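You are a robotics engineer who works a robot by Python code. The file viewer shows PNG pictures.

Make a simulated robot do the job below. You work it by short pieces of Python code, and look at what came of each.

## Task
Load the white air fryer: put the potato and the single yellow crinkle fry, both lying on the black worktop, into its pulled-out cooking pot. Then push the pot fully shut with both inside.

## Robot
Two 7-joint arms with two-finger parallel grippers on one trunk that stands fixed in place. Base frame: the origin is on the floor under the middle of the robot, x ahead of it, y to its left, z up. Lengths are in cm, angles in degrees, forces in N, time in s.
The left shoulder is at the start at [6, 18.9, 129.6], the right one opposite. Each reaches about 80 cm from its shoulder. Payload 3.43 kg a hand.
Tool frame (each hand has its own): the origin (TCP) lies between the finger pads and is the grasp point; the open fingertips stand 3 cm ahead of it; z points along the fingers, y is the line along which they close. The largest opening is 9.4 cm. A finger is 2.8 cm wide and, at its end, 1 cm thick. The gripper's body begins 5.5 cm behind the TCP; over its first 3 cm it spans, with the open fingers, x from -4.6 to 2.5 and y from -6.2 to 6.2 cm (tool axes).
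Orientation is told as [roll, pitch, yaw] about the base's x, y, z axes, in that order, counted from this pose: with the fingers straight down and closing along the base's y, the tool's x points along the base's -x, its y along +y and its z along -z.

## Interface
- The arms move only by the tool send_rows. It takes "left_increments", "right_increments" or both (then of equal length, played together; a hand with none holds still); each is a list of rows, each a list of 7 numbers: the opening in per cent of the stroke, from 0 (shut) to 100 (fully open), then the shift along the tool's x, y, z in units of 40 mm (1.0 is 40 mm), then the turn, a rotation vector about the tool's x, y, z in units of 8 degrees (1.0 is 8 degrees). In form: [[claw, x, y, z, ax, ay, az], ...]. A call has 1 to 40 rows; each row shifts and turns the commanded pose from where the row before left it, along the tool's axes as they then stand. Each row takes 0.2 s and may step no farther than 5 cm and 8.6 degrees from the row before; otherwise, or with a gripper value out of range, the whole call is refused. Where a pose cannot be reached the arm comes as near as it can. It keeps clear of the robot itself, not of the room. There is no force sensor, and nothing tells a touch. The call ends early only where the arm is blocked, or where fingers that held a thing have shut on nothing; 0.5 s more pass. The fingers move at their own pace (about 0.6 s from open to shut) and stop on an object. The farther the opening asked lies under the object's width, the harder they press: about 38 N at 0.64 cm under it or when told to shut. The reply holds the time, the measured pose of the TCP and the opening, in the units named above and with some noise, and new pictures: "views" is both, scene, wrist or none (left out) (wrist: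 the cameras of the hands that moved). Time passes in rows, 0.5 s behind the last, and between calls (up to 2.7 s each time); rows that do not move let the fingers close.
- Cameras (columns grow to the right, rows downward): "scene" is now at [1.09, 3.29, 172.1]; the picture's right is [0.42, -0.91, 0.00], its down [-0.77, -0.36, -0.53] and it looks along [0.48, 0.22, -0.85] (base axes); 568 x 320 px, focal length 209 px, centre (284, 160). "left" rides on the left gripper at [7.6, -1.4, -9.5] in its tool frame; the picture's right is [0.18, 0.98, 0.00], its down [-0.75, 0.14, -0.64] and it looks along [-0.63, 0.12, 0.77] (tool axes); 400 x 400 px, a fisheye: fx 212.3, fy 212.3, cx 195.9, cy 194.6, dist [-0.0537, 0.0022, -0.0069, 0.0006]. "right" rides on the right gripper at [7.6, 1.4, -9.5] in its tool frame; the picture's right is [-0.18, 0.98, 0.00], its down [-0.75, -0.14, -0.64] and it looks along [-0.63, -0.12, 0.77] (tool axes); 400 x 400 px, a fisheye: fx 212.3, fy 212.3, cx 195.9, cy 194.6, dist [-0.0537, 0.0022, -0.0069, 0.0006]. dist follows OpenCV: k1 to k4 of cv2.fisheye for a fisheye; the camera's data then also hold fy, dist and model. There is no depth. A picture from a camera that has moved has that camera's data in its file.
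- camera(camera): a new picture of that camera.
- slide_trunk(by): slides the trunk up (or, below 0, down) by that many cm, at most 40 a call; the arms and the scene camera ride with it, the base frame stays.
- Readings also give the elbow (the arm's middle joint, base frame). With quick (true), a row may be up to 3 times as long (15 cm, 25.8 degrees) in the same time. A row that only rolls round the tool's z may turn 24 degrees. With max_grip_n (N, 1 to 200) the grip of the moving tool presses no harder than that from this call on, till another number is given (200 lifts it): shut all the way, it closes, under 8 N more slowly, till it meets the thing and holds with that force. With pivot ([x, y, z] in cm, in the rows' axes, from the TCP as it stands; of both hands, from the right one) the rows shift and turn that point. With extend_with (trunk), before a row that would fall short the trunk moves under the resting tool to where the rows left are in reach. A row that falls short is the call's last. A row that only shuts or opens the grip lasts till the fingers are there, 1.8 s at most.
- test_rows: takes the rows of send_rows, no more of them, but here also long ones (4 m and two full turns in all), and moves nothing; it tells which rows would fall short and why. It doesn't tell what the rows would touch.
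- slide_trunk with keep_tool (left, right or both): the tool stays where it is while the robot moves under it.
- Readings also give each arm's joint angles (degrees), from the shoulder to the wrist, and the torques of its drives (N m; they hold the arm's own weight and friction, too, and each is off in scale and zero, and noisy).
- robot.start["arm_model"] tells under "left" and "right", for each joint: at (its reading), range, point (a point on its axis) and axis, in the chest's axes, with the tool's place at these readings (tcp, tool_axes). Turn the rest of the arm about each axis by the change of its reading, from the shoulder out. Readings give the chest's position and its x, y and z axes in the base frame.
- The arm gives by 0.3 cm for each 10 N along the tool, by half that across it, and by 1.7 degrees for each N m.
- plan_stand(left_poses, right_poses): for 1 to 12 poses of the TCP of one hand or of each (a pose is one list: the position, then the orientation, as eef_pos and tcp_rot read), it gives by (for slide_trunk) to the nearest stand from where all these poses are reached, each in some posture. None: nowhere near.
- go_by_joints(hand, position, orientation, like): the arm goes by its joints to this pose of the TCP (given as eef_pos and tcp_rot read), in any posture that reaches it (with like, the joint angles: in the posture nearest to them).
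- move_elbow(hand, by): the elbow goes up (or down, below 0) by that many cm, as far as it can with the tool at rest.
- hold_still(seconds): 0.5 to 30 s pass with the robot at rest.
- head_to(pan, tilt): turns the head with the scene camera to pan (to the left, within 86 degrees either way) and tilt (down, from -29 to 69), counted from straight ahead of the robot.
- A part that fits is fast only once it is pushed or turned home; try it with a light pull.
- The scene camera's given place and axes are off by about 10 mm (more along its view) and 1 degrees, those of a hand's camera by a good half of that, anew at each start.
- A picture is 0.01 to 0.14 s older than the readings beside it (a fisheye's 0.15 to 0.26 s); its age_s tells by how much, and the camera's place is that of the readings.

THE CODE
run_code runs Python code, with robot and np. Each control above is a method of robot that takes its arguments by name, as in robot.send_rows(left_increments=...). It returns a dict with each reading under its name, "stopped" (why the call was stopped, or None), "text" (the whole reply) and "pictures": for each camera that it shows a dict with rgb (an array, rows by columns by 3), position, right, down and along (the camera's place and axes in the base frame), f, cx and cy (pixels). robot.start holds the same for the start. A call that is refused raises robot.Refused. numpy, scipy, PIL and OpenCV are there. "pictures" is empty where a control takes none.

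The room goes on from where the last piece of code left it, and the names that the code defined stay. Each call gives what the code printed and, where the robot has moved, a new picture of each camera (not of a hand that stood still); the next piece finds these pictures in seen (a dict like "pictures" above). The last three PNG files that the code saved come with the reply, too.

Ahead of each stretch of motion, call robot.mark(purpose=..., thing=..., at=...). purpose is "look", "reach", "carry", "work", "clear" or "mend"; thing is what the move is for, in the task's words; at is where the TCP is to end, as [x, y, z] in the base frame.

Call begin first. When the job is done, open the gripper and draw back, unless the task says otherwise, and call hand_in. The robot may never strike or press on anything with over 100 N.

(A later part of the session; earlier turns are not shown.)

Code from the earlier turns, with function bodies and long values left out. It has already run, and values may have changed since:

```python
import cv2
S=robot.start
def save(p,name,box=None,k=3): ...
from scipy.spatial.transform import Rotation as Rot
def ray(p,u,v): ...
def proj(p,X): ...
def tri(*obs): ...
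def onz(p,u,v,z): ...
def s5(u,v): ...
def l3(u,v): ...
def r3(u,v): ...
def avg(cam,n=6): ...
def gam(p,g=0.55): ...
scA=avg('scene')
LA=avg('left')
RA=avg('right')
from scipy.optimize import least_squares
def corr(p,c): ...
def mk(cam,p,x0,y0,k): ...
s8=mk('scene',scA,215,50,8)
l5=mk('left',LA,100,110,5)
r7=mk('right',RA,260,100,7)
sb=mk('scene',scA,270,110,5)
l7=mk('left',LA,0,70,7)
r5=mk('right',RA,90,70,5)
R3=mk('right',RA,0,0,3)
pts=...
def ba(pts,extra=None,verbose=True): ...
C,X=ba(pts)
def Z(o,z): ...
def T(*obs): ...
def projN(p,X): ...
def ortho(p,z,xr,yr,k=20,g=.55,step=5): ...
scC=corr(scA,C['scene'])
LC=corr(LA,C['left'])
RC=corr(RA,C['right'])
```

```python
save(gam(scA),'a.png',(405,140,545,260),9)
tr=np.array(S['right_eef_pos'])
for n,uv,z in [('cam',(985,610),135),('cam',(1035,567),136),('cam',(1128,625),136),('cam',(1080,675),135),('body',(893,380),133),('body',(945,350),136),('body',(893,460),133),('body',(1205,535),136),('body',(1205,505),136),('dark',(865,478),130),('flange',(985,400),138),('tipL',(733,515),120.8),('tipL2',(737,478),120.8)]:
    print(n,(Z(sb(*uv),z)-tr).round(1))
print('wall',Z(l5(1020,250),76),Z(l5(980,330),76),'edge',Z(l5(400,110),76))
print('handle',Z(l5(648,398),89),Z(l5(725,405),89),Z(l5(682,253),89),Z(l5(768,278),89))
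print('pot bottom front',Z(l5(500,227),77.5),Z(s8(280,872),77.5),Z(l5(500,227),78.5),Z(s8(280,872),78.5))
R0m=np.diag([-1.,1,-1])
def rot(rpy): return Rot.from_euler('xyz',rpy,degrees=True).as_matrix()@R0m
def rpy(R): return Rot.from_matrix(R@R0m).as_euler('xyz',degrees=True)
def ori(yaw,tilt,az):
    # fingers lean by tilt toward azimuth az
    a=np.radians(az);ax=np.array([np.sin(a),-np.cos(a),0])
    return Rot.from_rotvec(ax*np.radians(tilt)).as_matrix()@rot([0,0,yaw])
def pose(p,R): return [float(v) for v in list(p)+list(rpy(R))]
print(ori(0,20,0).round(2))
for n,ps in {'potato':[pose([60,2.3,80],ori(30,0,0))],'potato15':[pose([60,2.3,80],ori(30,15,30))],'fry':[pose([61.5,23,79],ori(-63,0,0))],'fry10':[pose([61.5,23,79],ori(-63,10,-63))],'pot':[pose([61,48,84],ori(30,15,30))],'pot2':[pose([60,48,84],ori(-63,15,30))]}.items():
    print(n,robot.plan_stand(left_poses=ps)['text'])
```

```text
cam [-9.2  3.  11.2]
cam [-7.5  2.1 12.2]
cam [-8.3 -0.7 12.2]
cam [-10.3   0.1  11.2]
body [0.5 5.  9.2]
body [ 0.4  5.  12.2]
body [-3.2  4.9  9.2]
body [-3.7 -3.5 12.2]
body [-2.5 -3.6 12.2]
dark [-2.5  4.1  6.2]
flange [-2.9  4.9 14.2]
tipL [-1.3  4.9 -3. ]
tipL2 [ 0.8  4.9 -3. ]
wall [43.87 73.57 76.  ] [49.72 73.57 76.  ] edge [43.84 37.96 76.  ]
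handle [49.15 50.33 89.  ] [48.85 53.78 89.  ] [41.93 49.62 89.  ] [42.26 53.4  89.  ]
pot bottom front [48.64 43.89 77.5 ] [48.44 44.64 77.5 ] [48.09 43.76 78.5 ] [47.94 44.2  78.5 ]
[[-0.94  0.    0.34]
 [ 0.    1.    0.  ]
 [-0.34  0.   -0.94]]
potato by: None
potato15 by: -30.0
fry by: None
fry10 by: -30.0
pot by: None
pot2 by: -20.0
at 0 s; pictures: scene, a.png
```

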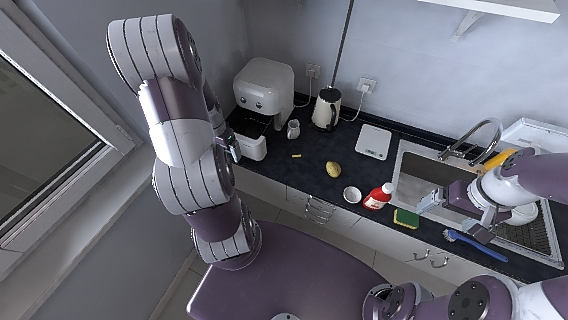

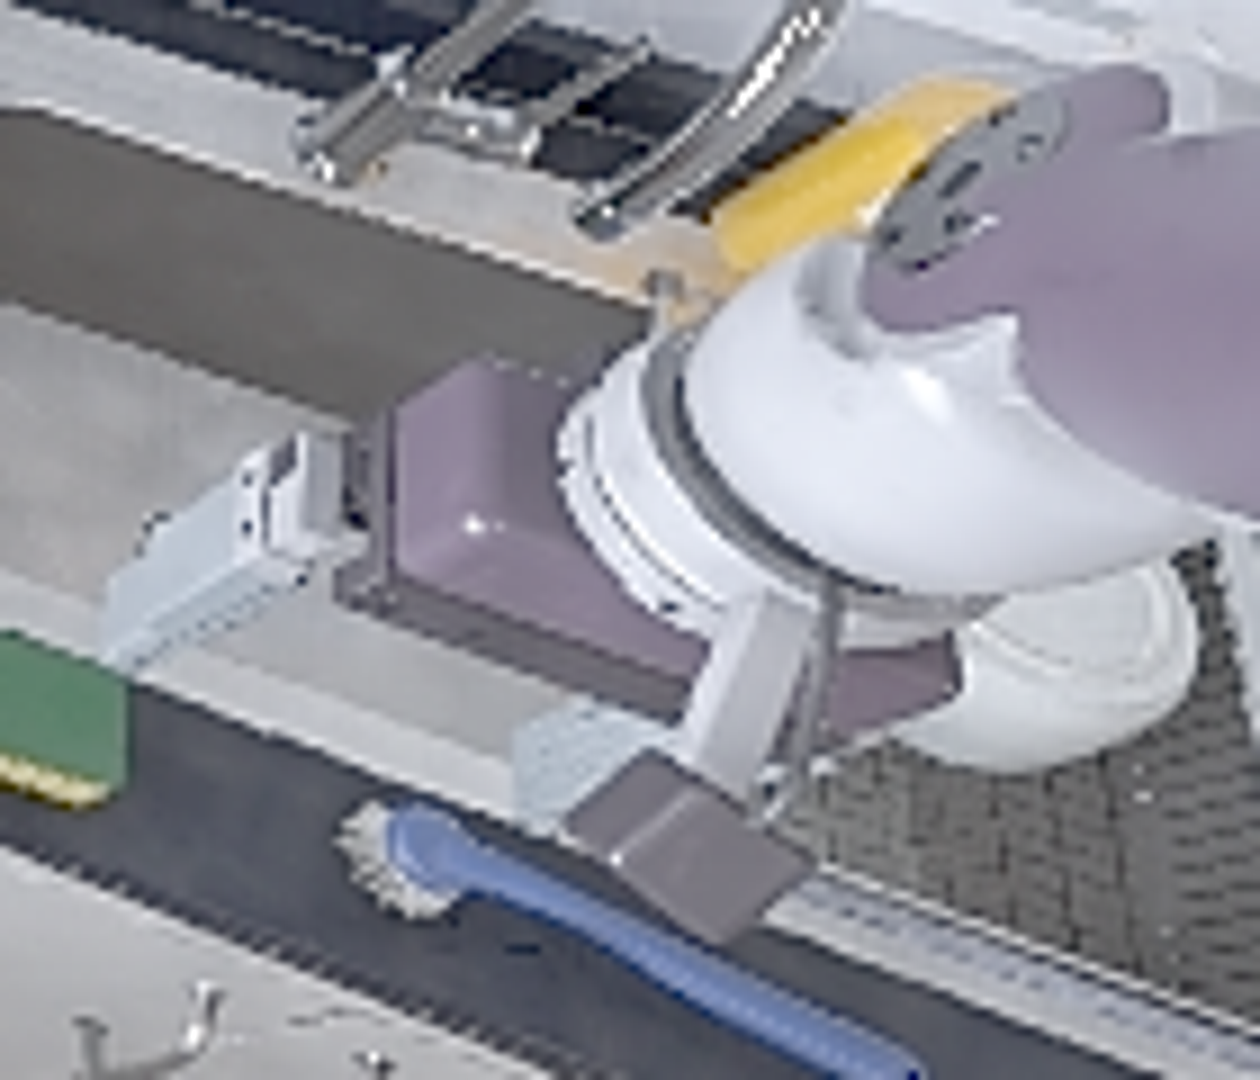

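```python
AM=S['arm_model']['left']
def fk(q,am=AM):
    Tm=np.eye(4);ps=[]
    for i in range(7):
        p=np.array(am['point'][i]);a=np.array(am['axis'][i]);a=a/np.linalg.norm(a)
        ps.append(Tm[:3,:3]@p+Tm[:3,3])
        R=Rot.from_rotvec(a*np.radians(q[i]-am['at'][i])).as_matrix();M=np.eye(4);M[:3,:3]=R;M[:3,3]=p-R@p;Tm=Tm@M
    return Tm[:3,:3]@am['tcp']+Tm[:3,3],Tm[:3,:3]@np.array(am['tool_axes']).T,np.array(ps)
rng=np.array(AM['range'])
def ik(p,R,cz,q0=None):
    q0=np.array(AM['at'] if q0 is None else q0,float);c=np.array([.16,.02,cz])
    def f(q):
        a,b,_=fk(q);return np.r_[a+c-p,20*Rot.from_matrix(b@R.T).as_rotvec(),0.001*(q-q0)]
    o=least_squares(f,np.clip(q0,rng[:,0]+.1,rng[:,1]-.1),bounds=(rng[:,0],rng[:,1]));return o.x.round(1),round(np.linalg.norm(o.fun[:6]),2)
P=np.array(AM['point']);print(np.linalg.norm(np.diff(P[[1,2,3,5]],axis=0),axis=1),np.linalg.norm(P[5]-AM['tcp']))
def wd(p,R,cz): return round(np.linalg.norm(np.array(p)-20.5*R[:,2]-[6.06,18.85,cz+.05]),1)
for n,p,R in [('fry',[61.5,23,79],ori(-63,t,a)) for t,a in [(0,0),(5,0),(8,0),(10,-63),(15,-63),(15,-30),(20,-63)]]+[('pot',[60,48,84],ori(y,t,a)) for y,t,a in [(0,15,30),(0,20,30),(-63,20,30),(30,25,30),(90,25,60)]]+[('potato',[60,2.3,80],ori(30,t,a)) for t,a in [(15,30),(25,30),(20,0)]]:
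    print(n,rpy(R).round(),[wd(p,R,cz) for cz in (119.5,109.5,99.5)],ik(np.array(p),R,104.5),robot.plan_stand(left_poses=[pose(p,R)])['text'])
```

```text
[15.87619602 16.25193527 27.26641891] 20.500012195118323
fry [  0.   0. -63.] [np.float64(59.1), np.float64(56.5), np.float64(55.6)] (array([  4.3,  76.4, -12.1,  60.4,   0. ,  55. , -67.3]), np.float64(0.11)) by: None
fry [  4.  -2. -63.] [np.float64(57.5), np.float64(54.8), np.float64(53.8)] (array([  4.4,  65.9,   2.6,  60.2,   0.6,  46.3, -67.8]), np.float64(0.0)) by: -30.0
fry [  7.  -4. -63.] [np.float64(56.5), np.float64(53.7), np.float64(52.8)] (array([  4.5,  63.2,   4.4,  63.9,   1. ,  40.6, -68.2]), np.float64(0.0)) by: -30.0
fry [ -0. -10. -63.] [np.float64(58.0), np.float64(55.3), np.float64(54.3)] (array([  7.7,  67.5,   2.2,  57.9,  12.4,  49.8, -78.6]), np.float64(0.0)) by: -30.0
fry [ -0. -15. -63.] [np.float64(57.6), np.float64(54.8), np.float64(53.8)] (array([  9.5,  66.1,   3.7,  59.4,  19.5,  47.9, -85.3]), np.float64(0.0)) by: -30.0
fry [  8. -13. -64.] [np.float64(55.3), np.float64(52.4), np.float64(51.3)] (array([  7.6,  59.6,   8.2,  67.2,  16.4,  34.2, -83.3]), np.float64(0.0)) by: -30.0
fry [  0. -20. -63.] [np.float64(57.4), np.float64(54.5), np.float64(53.3)] (array([ 11.3,  65.1,   5.5,  60.2,  26.8,  46.9, -92.4]), np.float64(0.0)) by: -30.0
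pot [  8. -13.  -1.] [np.float64(58.2), np.float64(56.3), np.float64(56.2)] (array([ 28.2,  67.7,  -1.2,  52.3,  -0.6,  46.3, -27.9]), np.float64(0.0)) by: -20.0
pot [ 10. -17.  -2.] [np.float64(56.7), np.float64(54.7), np.float64(54.4)] (array([ 28.2,  62.8,   1.9,  59.4,  -1. ,  36. , -27.4]), np.float64(0.0)) by: -20.0
pot [ 20.   1. -63.] [np.float64(56.7), np.float64(54.7), np.float64(54.4)] (array([ 28.2,  62.8,   1.8,  59.4,  -1. ,  36. , -90.4]), np.float64(0.0)) by: -20.0
pot [ -0. -25.  30.] [np.float64(55.3), np.float64(53.1), np.float64(52.7)] (array([28.1, 58.8,  4.9, 64.9, -1.8, 26.5,  3.3]), np.float64(0.0)) by: -20.0
pot [-13. -21.  92.] [np.float64(56.7), np.float64(54.6), np.float64(54.2)] (array([ 23.6,  60.8,   7.3,  56.4, -24.3,  37.5,  83.5]), np.float64(0.0)) by: -20.0
potato [  0. -15.  30.] [np.float64(56.5), np.float64(53.8), np.float64(53.0)] (array([ -21.3,   65.2,   -0.7,   66.4,  162.1,  -40.9, -116. ]), np.float64(0.0)) by: -30.0
potato [ -0. -25.  30.] [np.float64(55.1), np.float64(52.1), np.float64(50.9)] (array([-24.2,  63.2,  -0.5,  74.1, 142.2, -33.9, -95.7]), np.float64(0.0)) by: -30.0
potato [-10. -17.  32.] [np.float64(53.7), np.float64(50.8), np.float64(49.8)] (array([-19.4,  53.7,  14.3,  69.1, -15.6,  24.8,  62.6]), np.float64(0.0)) by: -30.0
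at 0 s; pictures: scene
```

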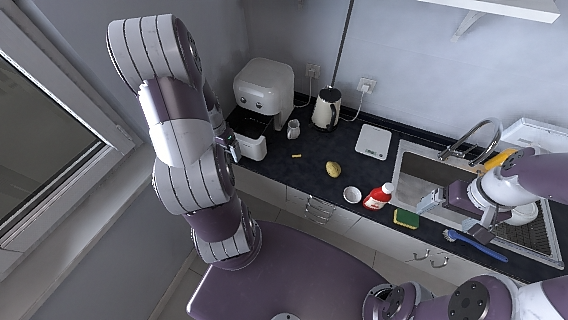

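```python
def boxpts(x,y,z,s=1.0):
    g=[np.linspace(a,b,max(2,int(abs(b-a)/s)+1)) for a,b in (x,y,z)]
    G=np.stack(np.meshgrid(*g,indexing='ij'),-1);m=np.ones(G.shape[:3],bool);m[1:-1,1:-1,1:-1]=False
    return G[m]
def cyl(r,z0,z1):
    a=np.linspace(0,2*np.pi,24,endpoint=False);return np.array([[r*np.cos(t),r*np.sin(t),z] for t in a for z in np.linspace(z0,z1,10)])
def hand(w):
    h=w/2
    return {'fing':np.vstack([boxpts((-1.4,1.4),(s*h,s*(h+1)),(0,3)) for s in(1,-1)]+[boxpts((-1.4,1.4),(s*h,s*(h+1.5)),(-7,0)) for s in(1,-1)]),
     'body':np.vstack([boxpts((-2.8,2.8),(-5.6,5.6),(-11.5,-5.5)),boxpts((-4.6,-2.8),(-5.,5.),(-11.5,-5.5))]),
     'cam':np.vstack([boxpts((6,10.7),(-3.6,.9),(-13,-8.7)),boxpts((3,7),(-2.5,1),(-14,-11))]),'wrist':cyl(4.6,-25,-11.5)}
POT=dict(x0=51.6,x1=67.4,y0=40.5,y1=61.3,rim=92.8,floor=79.5,front=48.6)
def env():
    p=POT
    return {'front':((p['front'],38,77),(p['x0'],64.5,p['rim'])),'right':((50,p['y0']-.6,77),(73,p['y0'],p['rim'])),'right2':((49,38,77),(55.3,p['y0'],p['rim'])),'left':((50,p['y1'],77),(73,p['y1']+2.5,p['rim'])),
    'head':((p['x1'],37.5,p['rim']),(98,64.5,112)),'back':((72,37.5,76),(98,64.5,93)),'knobs':((p['x1']-1.8,44,97.5),(p['x1'],58,102.5)),'handle':((42,49.5,80),(49,54,90)),'jug':((68,26.5,76),(78,34,86.5))}
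def clear(p,R,w,H=None):
    out=[]
    for hn,pts_ in (H or hand(w)).items():
        W=pts_@R.T+p
        for en,(lo,hi) in env().items():
            d=np.maximum(np.array(lo)-W,W-np.array(hi));sd=np.linalg.norm(np.maximum(d,0),axis=1)+np.minimum(d.max(1),0)
            out.append((round(float(sd.min()),1),hn,en))
    return sorted(out)[:3]
H=hand(8.6);res=[]
for yaw in (0,20,-90,-105,-120,-135,-150):
  for t,az in ((15,30),(20,10),(20,30),(20,50),(24,60),(28,70)):
    R=ori(yaw,t,az);best=max(((clear(np.array([x,y,83.5]),R,0,H)[0],x,y) for x in np.arange(57,67,1) for y in (48,50,52,54) if wd([x,y,83.5],R,109.5)<56.8),default=None)
    if best: print(yaw,t,az,best,ik(np.array([best[1],best[2],83.5]),R,109.5,[28,60,0,60,0,36,yaw-28]))
```

```text
0 15 30 ((-0.7, 'cam', 'front'), np.int64(57), 52) (array([ 33.3,  72.3,   0.1,  52.5,   1.3,  40.2, -34.3]), np.float64(0.0))
0 20 10 ((-0.7, 'body', 'front'), np.int64(57), 48) (array([ 32.4,  62.9,   7. ,  63.9,  15.8,  28.5, -45.2]), np.float64(0.0))
0 20 30 ((-0.6, 'cam', 'front'), np.int64(57), 50) (array([ 31.6,  64.8,   5.1,  62.8,   1.2,  27.4, -32.6]), np.float64(0.0))
0 20 50 ((-0.7, 'cam', 'front'), np.int64(57), 52) (array([ 30.9,  68.5,   3.1,  57.5, -12. ,  32.5, -21.8]), np.float64(0.0))
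0 24 60 ((-1.1, 'cam', 'front'), np.int64(57), 54) (array([ 30.8,  69.8,   3.7,  54.9, -21.7,  32.3, -14.4]), np.float64(0.0))
0 28 70 ((-1.2, 'cam', 'front'), np.int64(57), 54) (array([ 28.7,  69.2,   6.4,  53.3, -33.5,  34.1,  -3.5]), np.float64(0.0))
20 15 30 ((-1.4, 'cam', 'front'), np.int64(59), 50) (array([ 30.5,  74.6,  -1.2,  49.5,   0.2,  42.2, -10.6]), np.float64(0.0))
20 20 10 ((-1.4, 'cam', 'front'), np.int64(58), 52) (array([ 35.3,  71.7,   1.4,  52.8,  14.2,  36.7, -25.4]), np.float64(0.0))
20 20 30 ((-1.4, 'cam', 'front'), np.int64(58), 54) (array([ 34.6,  73.7,  -0.1,  50.8,   2.7,  35.7, -16.5]), np.float64(0.0))
20 20 50 ((-1.4, 'cam', 'front'), np.int64(60), 50) (array([ 27.5,  73.7,   0.1,  50.5, -12.3,  37.8,   1. ]), np.float64(0.0))
20 24 60 ((-1.4, 'cam', 'front'), np.int64(62), 48) (array([ 23. ,  75.8,   0. ,  47.1, -22.5,  39.8,  12.3]), np.float64(0.0))
20 28 70 ((-1.4, 'cam', 'front'), np.int64(61), 50) (array([ 23.2,  76.1,   1.1,  46.1, -31.3,  41.2,  17.9]), np.float64(0.0))
-90 15 30 ((0.4, 'body', 'front'), np.int64(60), 48) (array([  28.2,   74.1,   -1. ,   50. ,   -0.7,   41.8, -117.8]), np.float64(0.0))
-90 20 10 ((0.2, 'body', 'front'), np.int64(61), 48) (array([  30.2,   73.1,    0.5,   51.4,   11.4,   36.8, -128.2]), np.float64(0.0))
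-90 20 30 ((1.1, 'body', 'right'), np.int64(62), 48) (array([  27.2,   75. ,   -0.8,   49.1,   -1.6,   36.8, -116.1]), np.float64(0.0))
-90 20 50 ((0.4, 'body', 'front'), np.int64(60), 50) (array([ 2.75e+01,  7.37e+01,  1.00e-01,  5.05e+01, -1.23e+01,  3.78e+01,
       -1.09e+02]), np.float64(0.0))
-90 24 60 ((1.1, 'body', 'right'), np.int64(61), 50) (array([  25.2,   75.5,    0.2,   47.7,  -21.8,   38.7, -100.3]), np.float64(0.0))
-90 28 70 ((1.0, 'body', 'front'), np.int64(60), 52) (array([ 25.5,  75.7,   1.3,  46.5, -30.9,  39.9, -94.4]), np.float64(0.0))
-105 15 30 ((0.1, 'body', 'front'), np.int64(60), 48) (array([  28.2,   74.1,   -1. ,   50. ,   -0.7,   41.8, -132.8]), np.float64(0.0))
-105 20 10 ((-0.2, 'body', 'front'), np.int64(61), 48) (array([  30.2,   73.1,    0.5,   51.4,   11.4,   36.8, -143.2]), np.float64(0.0))
-105 20 30 ((0.2, 'body', 'front'), np.int64(61), 50) (array([  29.5,   75.3,   -1. ,   48.8,   -0.3,   37. , -134.3]), np.float64(0.0))
-105 20 50 ((-0.1, 'body', 'front'), np.int64(60), 50) (array([ 2.75e+01,  7.37e+01,  1.00e-01,  5.05e+01, -1.23e+01,  3.78e+01,
       -1.24e+02]), np.float64(0.0))
-105 24 60 ((0.1, 'body', 'front'), np.int64(60), 52) (array([ 2.750e+01,  7.550e+01,  1.000e-01,  4.780e+01, -2.080e+01,
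        3.800e+01, -1.182e+02]), np.float64(0.0))
-105 28 70 ((0.6, 'body', 'front'), np.int64(60), 52) (array([  25.5,   75.7,    1.3,   46.5,  -30.9,   39.9, -109.4]), np.float64(0.0))
-120 15 30 ((-0.4, 'body', 'front'), np.int64(60), 48) (array([  28.2,   74.1,   -1. ,   50. ,   -0.7,   41.8, -147.8]), np.float64(0.0))
-120 20 10 ((-0.7, 'body', 'front'), np.int64(61), 48) (array([  30.2,   73.1,    0.5,   51.4,   11.4,   36.8, -158.2]), np.float64(0.0))
-120 20 30 ((-0.2, 'body', 'right'), np.int64(62), 48) (array([  27.2,   75. ,   -0.8,   49.1,   -1.6,   36.8, -146.1]), np.float64(0.0))
-120 20 50 ((-0.3, 'body', 'right'), np.int64(61), 48) (array([  25.2,   73.7,    0.2,   50.4,  -13.4,   38.2, -136. ]), np.float64(0.0))
-120 24 60 ((-0.3, 'body', 'right'), np.int64(62), 48) (array([  23. ,   75.8,    0. ,   47.1,  -22.5,   39.8, -127.7]), np.float64(0.0))
-120 28 70 ((0.1, 'body', 'front'), np.int64(60), 52) (array([  25.5,   75.7,    1.3,   46.5,  -30.9,   39.9, -124.4]), np.float64(0.0))
-135 15 30 ((-0.6, 'body', 'front'), np.int64(60), 48) (array([  28.2,   74.2,   -1. ,   50. ,   -0.7,   41.8, -162.8]), np.float64(0.0))
-135 20 10 ((-0.8, 'body', 'front'), np.int64(61), 48) (array([  30.2,   66. ,   19.8,   35.1,   10.4,   40.7, -172. ]), np.float64(0.0))
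-135 20 30 ((-0.5, 'cam', 'knobs'), np.int64(62), 48) (array([  27.2,   75. ,   -0.8,   49.1,   -1.6,   36.8, -161.1]), np.float64(0.0))
-135 20 50 ((-0.5, 'body', 'front'), np.int64(60), 50) (array([ 2.75e+01,  7.37e+01,  1.00e-01,  5.05e+01, -1.23e+01,  3.78e+01,
       -1.54e+02]), np.float64(0.0))
-135 24 60 ((-0.4, 'body', 'front'), np.int64(60), 52) (array([  27.5,   75.5,    0. ,   47.8,  -20.8,   38. , -148.2]), np.float64(0.0))
-135 28 70 ((-0.3, 'cam', 'knobs'), np.int64(60), 52) (array([  25.5,   75.7,    1.3,   46.5,  -30.9,   39.9, -139.4]), np.float64(0.0))
-150 15 30 ((-0.9, 'cam', 'knobs'), np.int64(60), 48) (array([  27.1,   79. ,  -12.2,   57.8,   -4.9,   40.2, -172. ]), np.float64(1.03))
-150 20 10 ((-0.6, 'body', 'front'), np.int64(61), 48) (array([  27.2,   78.2,  -12.1,   60.4,   -1.2,   34. , -172. ]), np.float64(2.59))
-150 20 30 ((-0.8, 'cam', 'knobs'), np.int64(61), 50) (array([  28.2,   80. ,  -12.3,   57. ,   -6. ,   35. , -172. ]), np.float64(1.15))
-150 20 50 ((-0.9, 'cam', 'knobs'), np.int64(60), 50) (array([ 2.75e+01,  7.37e+01,  1.00e-01,  5.05e+01, -1.23e+01,  3.78e+01,
       -1.69e+02]), np.float64(0.0))
-150 24 60 ((-0.7, 'cam', 'knobs'), np.int64(60), 52) (array([  27.5,   75.5,    0. ,   47.8,  -20.8,   38. , -163.2]), np.float64(0.0))
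-150 28 70 ((-0.7, 'cam', 'knobs'), np.int64(60), 52) (array([  25.5,   75.7,    1.3,   46.5,  -30.9,   39.9, -154.4]), np.float64(0.0))
at 0 s; pictures: none, as the robot has not moved
```

```python
robot.mark(purpose="reach",thing="potato",at=[60,2.3,80.5])
r=robot.slide_trunk(by=-20);print(r['text'])
scB=avg('scene');LB=avg('left');RB=avg('right')
save(gam(scB),'a.png',(180,10,420,200),5)
save(gam(LB),'b.png',(0,110,340,270),4)
save(gam(RB),'c.png',(220,120,400,290),6)
```

```text
time: 3.0
left_eef_pos: [30.22, 39.6, 94.07]
left_tcp_rot: [0.0, 0.0, -0.1]
left_width: 9.42
left_joint angles: [40.4, 13.8, 19.3, 117.1, 0.0, 29.9, -40.4]
left_joint torques: [0.54, -8.47, -5.27, -4.4, -0.11, -0.21, -0.02]
left_elbow: [17.77, 28.65, 136.4]
right_eef_pos: [31.49, -25.44, 103.89]
right_tcp_rot: [-0.1, 0.1, 0.0]
right_width: 9.42
right_joint angles: [14.4, 3.6, -2.4, 134.3, -0.1, 44.6, -14.3]
right_joint torques: [-0.13, -7.18, -6.59, -4.89, -0.13, -0.17, 0.01]
right_elbow: [10.54, -20.25, 141.18]
trunk travel left (down, up): [-66.8, 32.2]
chest position: [-0.02, 0.03, 109.65]
chest axes: [[1.0, 0.0, -0.0008], [0.0, 1.0, -0.0004], [0.0008, 0.0004, 1.0]]
head pan, tilt: [24.8, 58.1]
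at 3 s; pictures: scene, right, left, a.png, b.png, c.png
```

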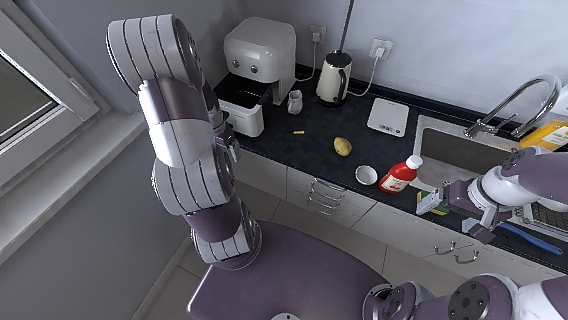

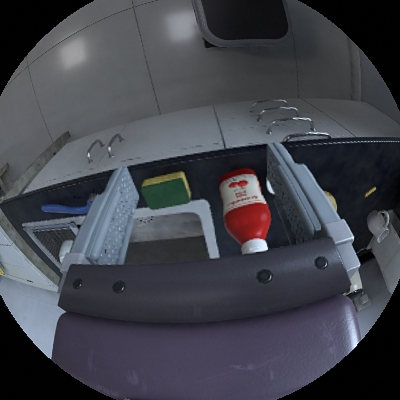

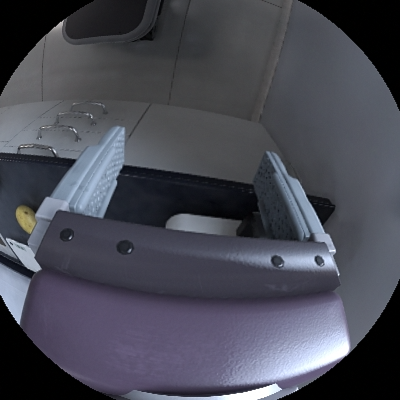

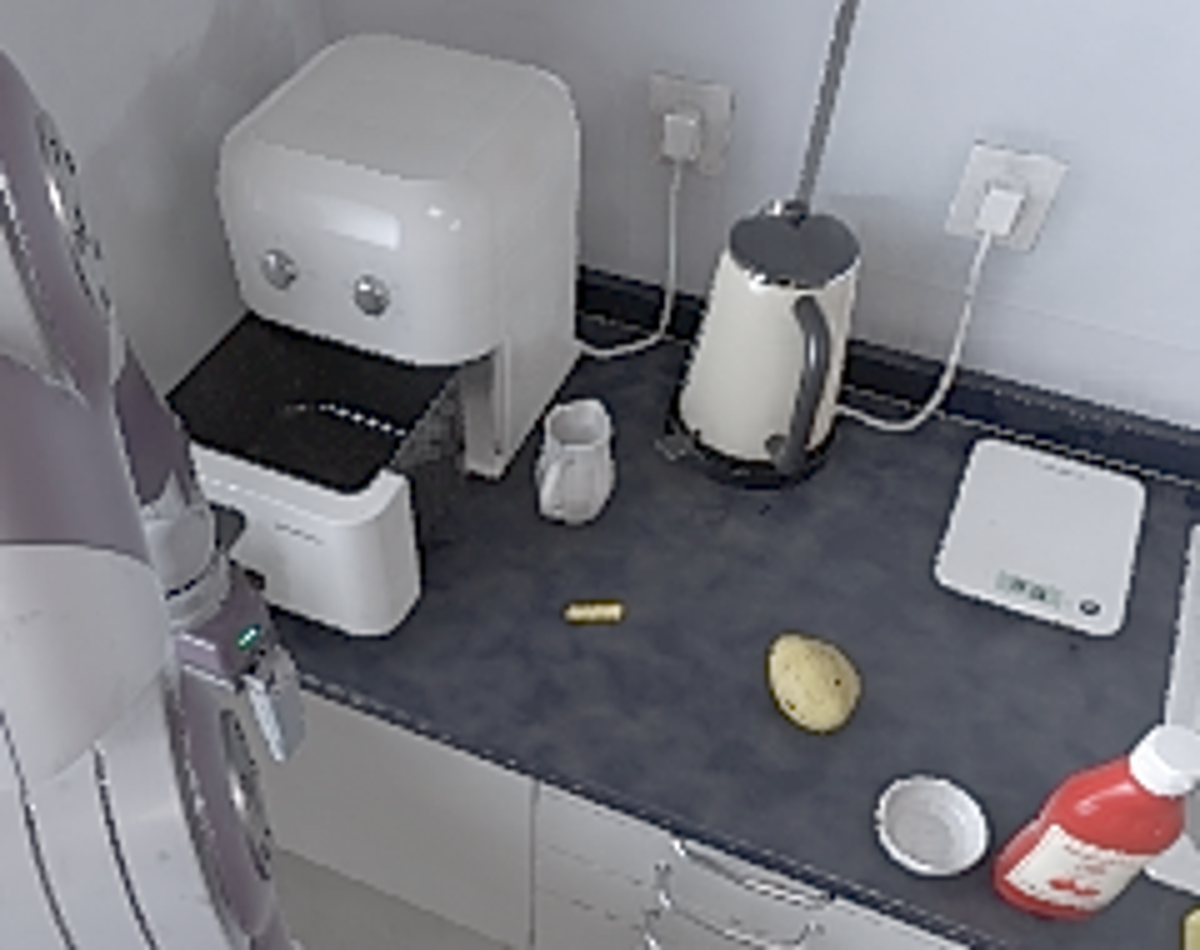

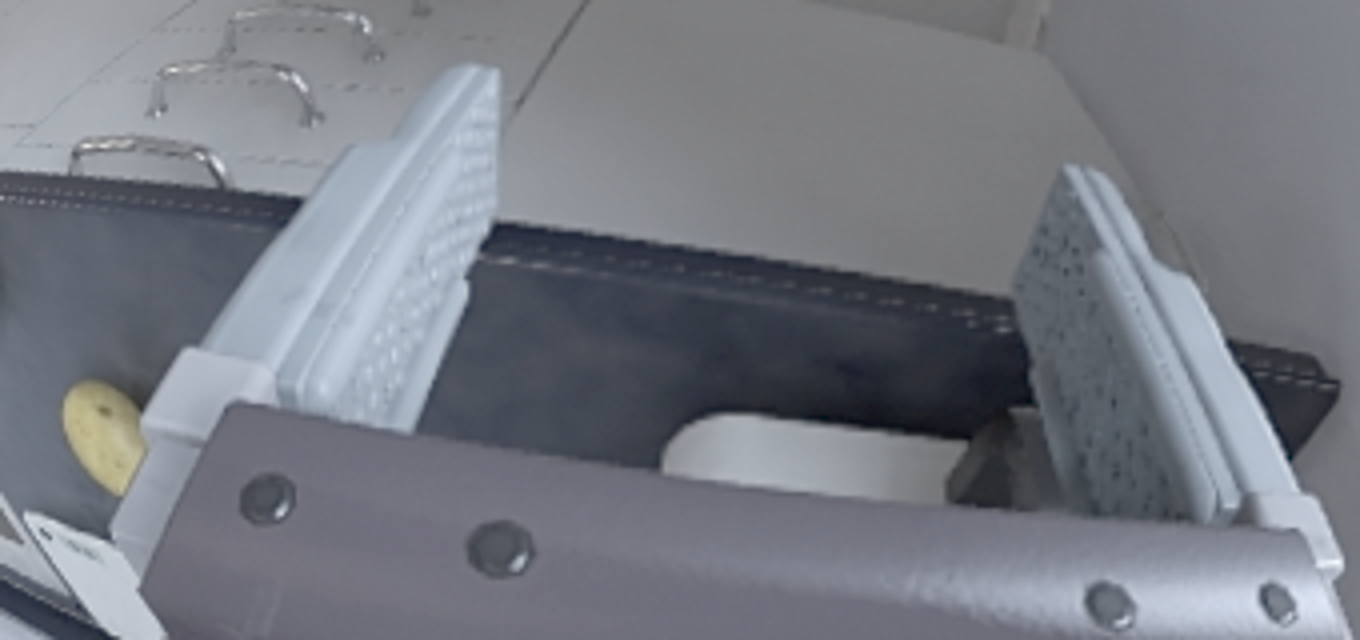

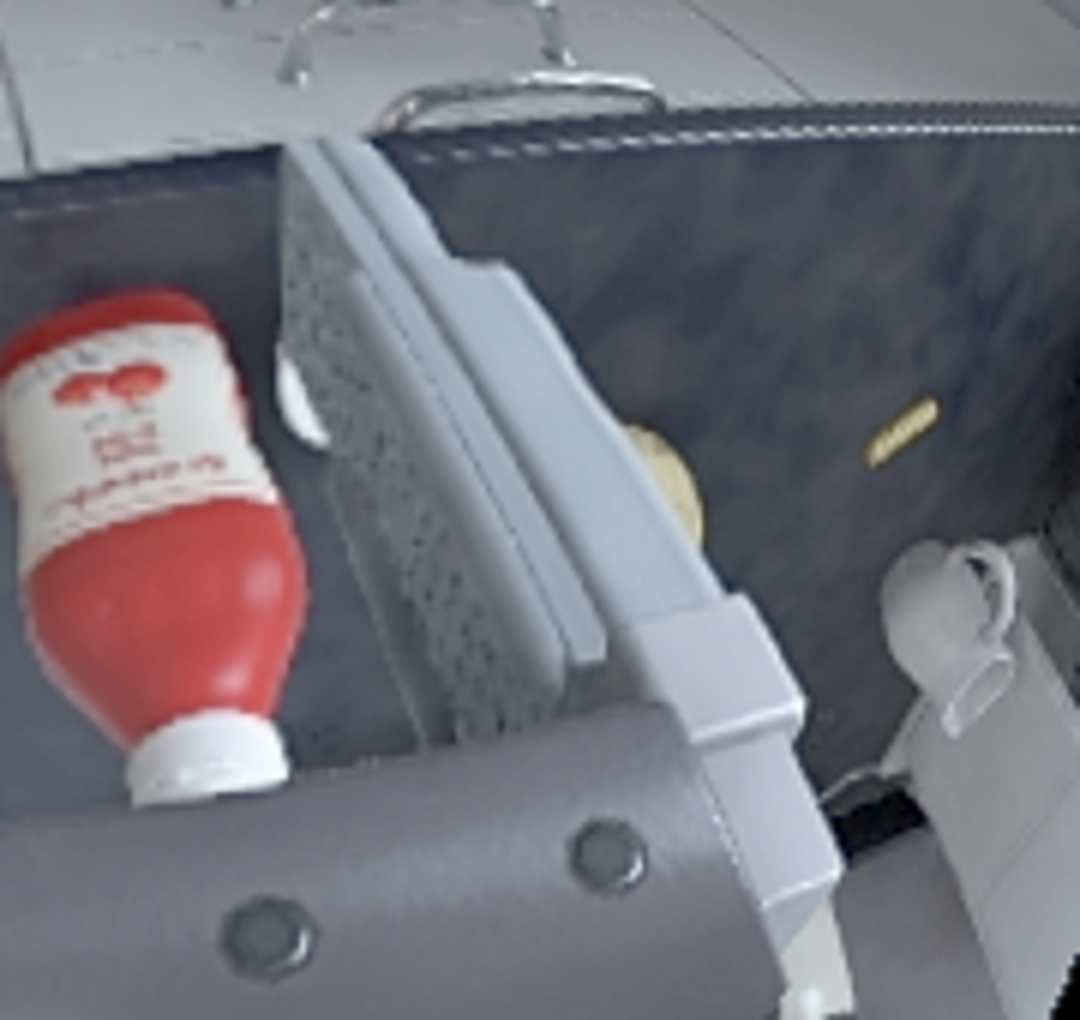

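```python
sB=mk('scene',scB,180,10,5);lB=mk('left',LB,0,110,4);rB=mk('right',RB,220,120,6)
pts['fryL']+=[sB(567,613),rB(935,405)];pts['fryR']+=[sB(622,611),rB(870,460)]
pts['bowl']+=[sB(932,825)];pts['btn']+=[sB(1090,607),lB(46,534)];pts['disp']+=[sB(1030,589),lB(82,548)]
pts['jug']+=[sB(578,425),rB(981,690)];pts['potR']+=[sB(405,475)];pts['logo']+=[sB(299,534)]
pts['eye']=[sB(790,705),l7(416,667),lB(104,410),s8(916,987)]
pts['knobL']=[s8(227,400),sB(278,269)];pts['knobR']=[s8(352,443),sB(371,295)]
pts['h2L']=[l7(722,314),lB(313,120),rB(565,58)];pts['h2R']=[lB(156,110),rB(292,76),r5(816,218)]
pts['wtcorner']=[l5(1020,250),lB(1338,386)]
C,X=ba(pts)
def yellow(p):
    a=p['rgb'].astype(float);return (a[...,0]+a[...,1])/2-a[...,2]
def sil(p,cen,rad=30,k=6):
    # outline points of the potato that border on dark worktop
    u,v=proj(p,cen);x0,y0=max(0,int(u-rad)),max(0,int(v-rad))
    a=p['rgb'][y0:y0+2*rad,x0:x0+2*rad].astype('f');a=cv2.resize(a,None,fx=k,fy=k,interpolation=cv2.INTER_CUBIC)
    Y=(a[...,0]+a[...,1])/2-a[...,2];th=(np.percentile(Y[Y>15],60)-8)/2
    n,lab,st,ce=cv2.connectedComponentsWithStats((Y>th).astype('u1'));m=(lab==1+np.argmax(st[1:,4])).astype('u1')
    c=max(cv2.findContours(m,cv2.RETR_EXTERNAL,cv2.CHAIN_APPROX_NONE)[0],key=len)[:,0]
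    br=cv2.dilate(((a[...,2]>85)&(Y<0)).astype('u1'),np.ones((5*k,5*k),'u1'))
    c=c[br[c[:,1],c[:,0]]==0][::6]
    return (c+.5)/k-.5+[x0,y0]
def fit_ell(views,x0):
    rays=[ray(p,*uv) for p,s in views for uv in s];O=np.array([a for a,b in rays]);D=np.array([b for a,b in rays])
    def f(x):
        R=Rot.from_euler('z',x[6],degrees=True).as_matrix();o=(O-x[:3])@R/x[3:6];d=D@R/x[3:6];d/=np.linalg.norm(d,axis=1)[:,None]
        q=o-d*(o*d).sum(1)[:,None];n=np.linalg.norm(q,axis=1)
        return (n-1)/np.linalg.norm(q/n[:,None]/x[3:6],axis=1)
    o=least_squares(f,x0,loss='soft_l1',f_scale=.2);return o.x.round(2),np.std(o.fun).round(2)
V=[(corr(p,C[c]),) for c,p in (('scene',scA),('scene',scB),('left',LA),('left',LB),('right',RA),('right',RB))]
V=[(p,sil(p,[60,2.3,79])) for p, in V];print([len(s) for p,s in V])
print(fit_ell(V,[60,2.3,79,4.5,3.3,3,40]))
```

```text
scene [-0.28 -0.26 -0.23  0.18  0.44  0.23]
left [-0.02  0.32 -0.02 -0.56  0.16 -0.39]
right [-0.15 -0.35  0.11  0.78 -0.01 -0.18]
fryL [60.44 25.65 75.98] [0.5 0.4 0.5] [0.3, 0.5, 0.3, 0.3, 0.5]
fryR [62.82 20.84 76.3 ] [0.6 0.5 0.6] [0.2, 0.4, 0.2, 0.2]
bowl [ 50.68 -10.27  78.41] [0.5 0.4 0.5] [0.2, 0.2, 0.2, 0.3]
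btn [ 80.05 -18.78  77.55] [0.7 0.4 0.6] [0.1, 0.4, 0.2, 0.3, 0.4]
sinkc [ 97.39 -27.24  76.38] [1.  0.6 0.8] [0.4, 0.1, 0.2]
cap [ 50.35 -20.21  96.6 ] [0.7 0.3 0.9] [0.7, 0.4]
sponge1 [ 52.88 -31.12  78.37] [0.9 0.5 1.6] [0.1, 0.1]
sponge2 [ 46.21 -39.67  81.26] [1.  0.8 2.1] [0.0, 0.0]
brush [ 49.52 -77.17  76.91] [1.9 3.3 3.8] [0.3, 0.3]
potR [55.15 38.37 92.87] [0.6 0.4 0.5] [0.9, 0.3, 0.1, 0.3]
logo [48.51 44.89 89.66] [0.7 0.4 0.9] [0.4, 0.1, 0.3]
jug [74.19 30.81 85.64] [0.7 0.5 0.6] [0.5, 0.2, 0.3, 0.5]
disp [ 80.25 -13.36  77.28] [0.7 0.4 0.5] [0.3, 0.1, 0.3, 0.0]
hand1 [ 49.85 -59.    52.98] [1.7 2.1 4.4] [0.1, 0.1]
hand2 [ 49.37 -67.37  54.56] [2.1 3.2 5.5] [0.1, 0.1]
fryerfoot [71.89 37.85 78.57] [0.9 0.8 1. ] [0.8, 0.6]
fryercorner [74.32 38.19 92.32] [0.9 0.8 0.8] [1.3, 0.9]
eye [57.12  3.34 78.58] [0.5 0.4 0.5] [0.2, 0.2, 0.1, 0.1]
knobL [67.55 56.4  98.54] [1.7 1.3 1.5] [0.1, 0.1]
knobR [66.94 46.96 99.15] [1.7 1.1 1.5] [0.0, 0.0]
h2L [49.81  9.47 55.28] [0.5 0.4 0.5] [0.5, 0.2, 0.3]
h2R [50.06 -6.76 54.87] [0.5 0.4 0.6] [0.2, 0.1, 0.4]
wtcorner [44.68 75.05 74.42] [0.6 0.8 0.7] [0.1, 0.1]
[44, 51, 36, 42, 20, 17]
(array([60.48,  2.47, 78.3 ,  4.63,  3.41,  2.48, 42.95]), np.float64(0.15))
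at 3 s; pictures: none, as the robot has not moved
```

```python
from scipy.spatial.transform import Slerp
from scipy.interpolate import CubicSpline
from scipy.ndimage import gaussian_filter1d
ST={'p':np.array(r['left_eef_pos'],float),'R':rot(r['left_tcp_rot']),'g':100.,'q':r['left_joint angles']}
def plan(wps,v=3.2,w=7.,smooth=2.0,ramp=3):
    # wps: (pos,R,grip); rounded corners, eased ends
    W=[(ST['p'],ST['R'],ST['g'])]+[(np.array(p,float),R,g) for p,R,g in wps]
    t=[0]
    for a,b in zip(W,W[1:]):
        t.append(t[-1]+max(np.linalg.norm(b[0]-a[0])/v,np.degrees(Rot.from_matrix(a[1].T@b[1]).magnitude())/w,.3))
    t=np.array(t);N=600;s=np.linspace(0,t[-1],N)
    Pp=np.array([np.interp(s,t,[x[0][i] for x in W]) for i in range(3)]).T
    Q=Slerp(t,Rot.from_matrix([x[1] for x in W]))(np.clip(s,0,t[-1])).as_quat()
    for i in range(1,N):
        if Q[i]@Q[i-1]<0: Q[i]*=-1
    A=np.c_[Pp,Q]
    if len(wps)>1 and smooth:
        E=np.vstack([2*A[0]-A[:0:-1],A,2*A[-1]-A[-2::-1]]);A=gaussian_filter1d(E,smooth/v/(s[1]),axis=0)[N-1:2*N-1]
    n=max(2,int(np.ceil(t[-1])))
    while True:
        sp=np.minimum(1,np.minimum(np.arange(1,n+1),np.arange(n,0,-1))/(ramp+1.))
        if sp.sum()>=t[-1]: break
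        n+=1
    ss=np.cumsum(sp)/sp.sum()*t[-1]
    B=np.array([np.interp(ss,s,A[:,i]) for i in range(7)]).T
    return [(b[:3],Rot.from_quat(b[3:]).as_matrix(),float(np.interp(x,t,[y[2] for y in W]))) for b,x in zip(B,ss)]
def rows(path):
    p,R=ST['p'],ST['R'];out=[]
    for p2,R2,g in path:
        out.append([float(x) for x in np.r_[g,R.T@(p2-p)/4,np.degrees(Rot.from_matrix(R.T@R2).as_rotvec())/8]]);p,R=p2,R2
    return out
def test(path):
    print(len(path),robot.test_rows(left_increments=rows(path))['text'])
def go(path,**kw):
    global r
    r=robot.send_rows(left_increments=rows(path),**kw)
    p,R,g=path[-1];m=np.array(r['left_eef_pos']);Rm=rot(r['left_tcp_rot'])
    print('stopped',r['stopped'],'| pos',m,'err',(m-p).round(2),'rot err',np.degrees(Rot.from_matrix(Rm@R.T).as_rotvec()).round(1),'w',r['left_width'],'\n q',r['left_joint angles'],'tq',r['left_joint torques'],'chest',r['chest position'])
    ST.update(p=p,R=R,g=g,q=r['left_joint angles'])
    if r['stopped']: ST.update(p=m,R=Rm);print(r['text'])
    return r
Rg=ori(-137,17,38);pc=np.array([60.48,2.47,78.3]);pg=pc-1.5*Rg[:,2]
print(pg,ik(pg,Rg,109.65,[-20,60,0,60,-30,40,-100]))
pre=pg-9*Rg[:,2]
path=plan([(pre,Rg,100)],w=8);test(path)
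test(plan([(pre,Rg,100),(pg,Rg,100)],w=8))
```

```text
[60.13441193  2.19999701 79.73445713] (array([-22.4,  71.7,   3.6,  58. , -23. ,  40.4, -97.8]), np.float64(0.0))
21 every row is in reach
23 every row is in reach
at 3 s; pictures: scene
```

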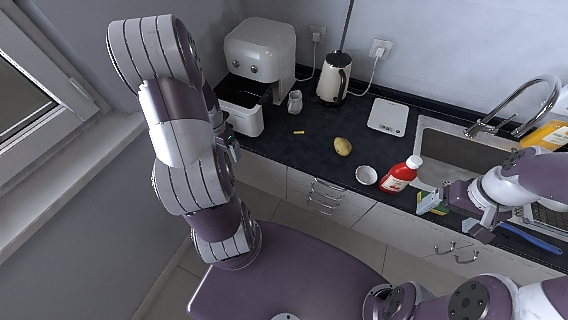

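```python
robot.mark(purpose="reach",thing="potato",at=[float(v) for v in pg])
go(path)
scD=avg('scene');LD=avg('left')
save(gam(scD),'a.png',(180,10,420,200),5)
save(gam(LD,.7),'b.png',None,3)
```

```text
stopped None | pos [58.22  0.54 88.55] err [ 0.16 -0.04  0.21] rot err [ 0.2 -0.   0. ] w 9.42 
 q [-25.0, 56.8, 5.4, 66.7, -21.6, 45.3, -97.3] tq [0.15, -15.23, -7.75, -5.97, -0.36, -0.1, -0.07] chest [0.19, -0.06, 109.49]
at 8 s; pictures: scene, left, a.png, b.png
```

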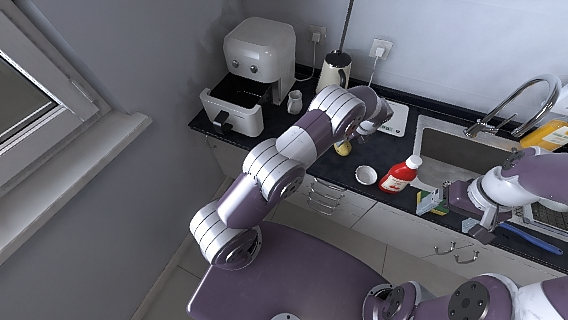

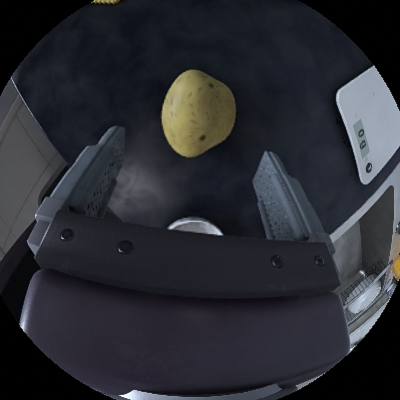

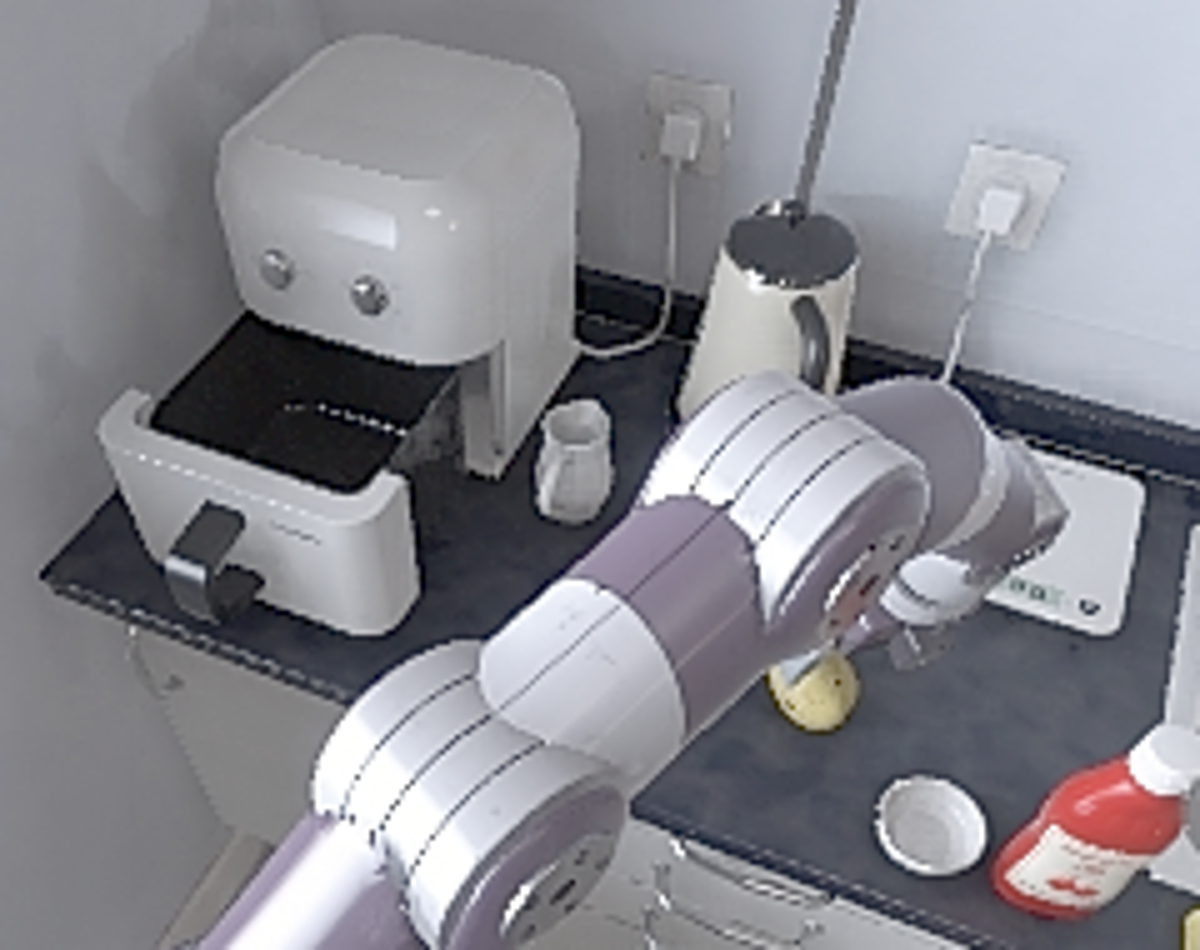

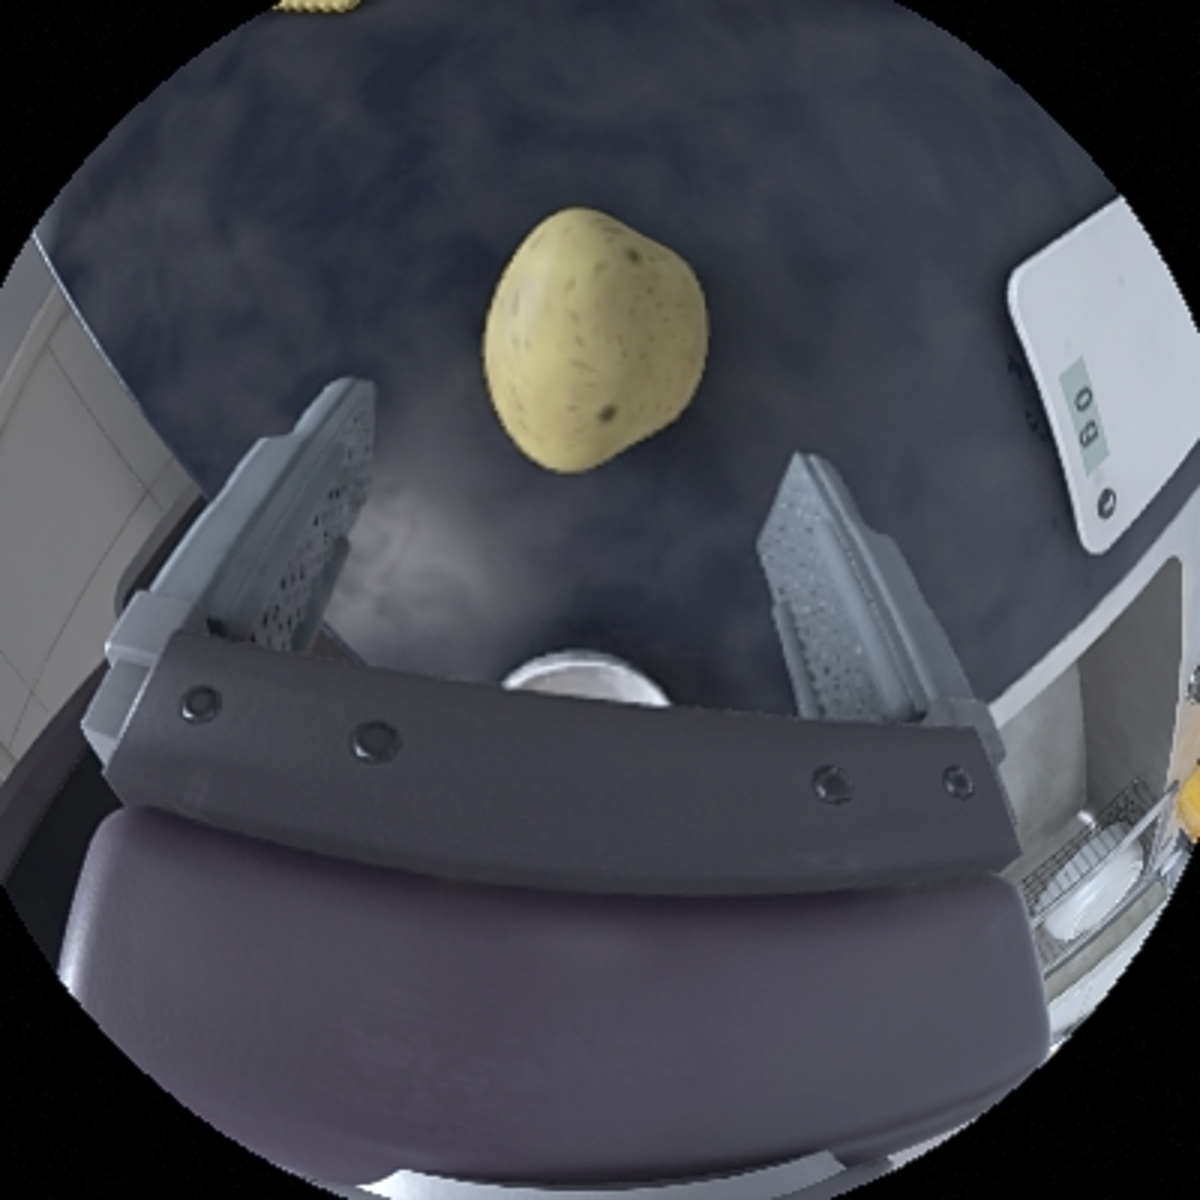

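```python
sD=mk('scene',scD,180,10,5);lD=mk('left',LD,0,0,3)
pts['btn']+=[lD(1106,503)];pts['disp']+=[lD(1085,418)]
pts['eye2']=[lD(608,413),sB(837,682)]
pts['wtcorner']+=[sD(40,576)]
pts['hbR']=[sD(245,516),l5(648,398)];pts['hbL']=[sD(206,502),l5(725,405)]
pts['hfR']=[sD(207,575),l5(682,253)];pts['hfL']=[sD(167,559),l5(768,278)]
pts['hlow']=[sD(218,624),l5(668,178),lB(1008,408)]
pts['hlowbase']=[sD(265,577),l5(628,293)]
C,X=ba(pts)
V=[(corr(p,C[c]),) for c,p in (('scene',scA),('scene',scB),('left',LA),('left',LB),('right',RA),('right',RB))]
V=[(p,sil(p,[60,2.3,79])) for p, in V];LDc=corr(LD,C['left']);V.append((LDc,sil(LDc,[60.4,2.4,78.3],55)[::2]))
print(fit_ell(V,[60,2.3,79,4.5,3.3,3,40]))
save(ortho(LDc,78.3,(52,69),(-6,11),45,.7,step=1),'a.png',k=1)
scDc=corr(scD,C['scene'])
save(ortho(scDc,92.8,(35,80),(30,72),24,.45),'b.png',k=1)
```

```text
scene [-0.37 -0.41 -0.22  0.34  0.44  0.2 ]
left [ 0.19  0.56  0.19 -0.67  0.19 -0.45]
right [-0.07 -0.22  0.23  0.6   0.11 -0.14]
fryL [60.87 25.95 76.01] [0.3 0.2 0.5] [0.2, 0.4, 0.3, 0.3, 0.5]
fryR [63.26 21.13 76.34] [0.4 0.3 0.6] [0.2, 0.5, 0.3, 0.3]
bowl [ 51.15 -10.09  78.34] [0.3 0.2 0.5] [0.2, 0.2, 0.2, 0.3]
btn [ 80.68 -18.6   77.5 ] [0.4 0.3 0.5] [0.1, 0.5, 0.2, 0.3, 0.3, 0.1]
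sinkc [ 98.05 -27.07  76.38] [0.8 0.4 0.7] [0.4, 0.1, 0.3]
cap [ 50.82 -20.07  96.47] [0.6 0.2 0.8] [0.7, 0.3]
sponge1 [ 53.43 -31.02  78.14] [0.8 0.4 1.5] [0.1, 0.1]
sponge2 [ 46.75 -39.64  80.95] [0.9 0.8 2.1] [0.1, 0.0]
brush [ 49.91 -76.98  76.97] [1.9 3.4 3.8] [0.3, 0.3]
potR [55.51 38.68 92.92] [0.4 0.2 0.5] [0.9, 0.3, 0.1, 0.3]
logo [48.81 45.18 89.75] [0.5 0.3 0.7] [0.4, 0.1, 0.3]
jug [74.61 31.1  85.77] [0.5 0.4 0.6] [0.5, 0.1, 0.3, 0.5]
disp [ 80.77 -13.16  77.31] [0.4 0.3 0.5] [0.4, 0.1, 0.3, 0.0, 0.0]
hand1 [ 50.49 -59.03  52.55] [1.6 2.1 4.4] [0.1, 0.1]
hand2 [ 50.02 -67.46  54.11] [2.1 3.2 5.6] [0.1, 0.1]
fryerfoot [72.36 38.19 78.65] [0.8 0.7 1. ] [0.8, 0.6]
fryercorner [74.74 38.51 92.45] [0.8 0.7 0.8] [1.3, 0.9]
eye [57.57  3.58 78.58] [0.3 0.2 0.5] [0.1, 0.1, 0.1, 0.1]
knobL [67.89 56.72 98.72] [1.6 1.3 1.5] [0.1, 0.1]
knobR [67.29 47.28 99.31] [1.6 1.1 1.5] [0.0, 0.0]
h2L [50.27  9.72 55.22] [0.3 0.2 0.5] [0.4, 0.2, 0.2]
h2R [50.54 -6.56 54.79] [0.3 0.2 0.5] [0.2, 0.1, 0.4]
wtcorner [45.   75.39 74.42] [0.5 0.7 0.7] [0.2, 0.1, 0.1]
eye2 [59.85  0.72 80.8 ] [0.2 0.2 0.6] [0.0, 0.1]
hbR [49.7  50.88 88.76] [0.7 0.4 1. ] [0.4, 0.2]
hbL [48.8  53.97 89.65] [0.8 0.6 1.1] [0.0, 0.0]
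hfR [42.67 50.25 88.44] [0.6 0.4 1. ] [0.3, 0.2]
hfL [42.78 53.96 88.76] [0.7 0.6 1.1] [0.1, 0.1]
hlow [42.1  50.24 83.03] [0.4 0.3 0.5] [0.1, 0.5, 0.3]
hlowbase [49.55 50.8  80.98] [0.7 0.4 1.1] [0.2, 0.1]
(array([60.92,  2.67, 78.33,  4.59,  3.56,  2.4 , 41.93]), np.float64(0.18))
at 8 s; pictures: a.png, b.png
```

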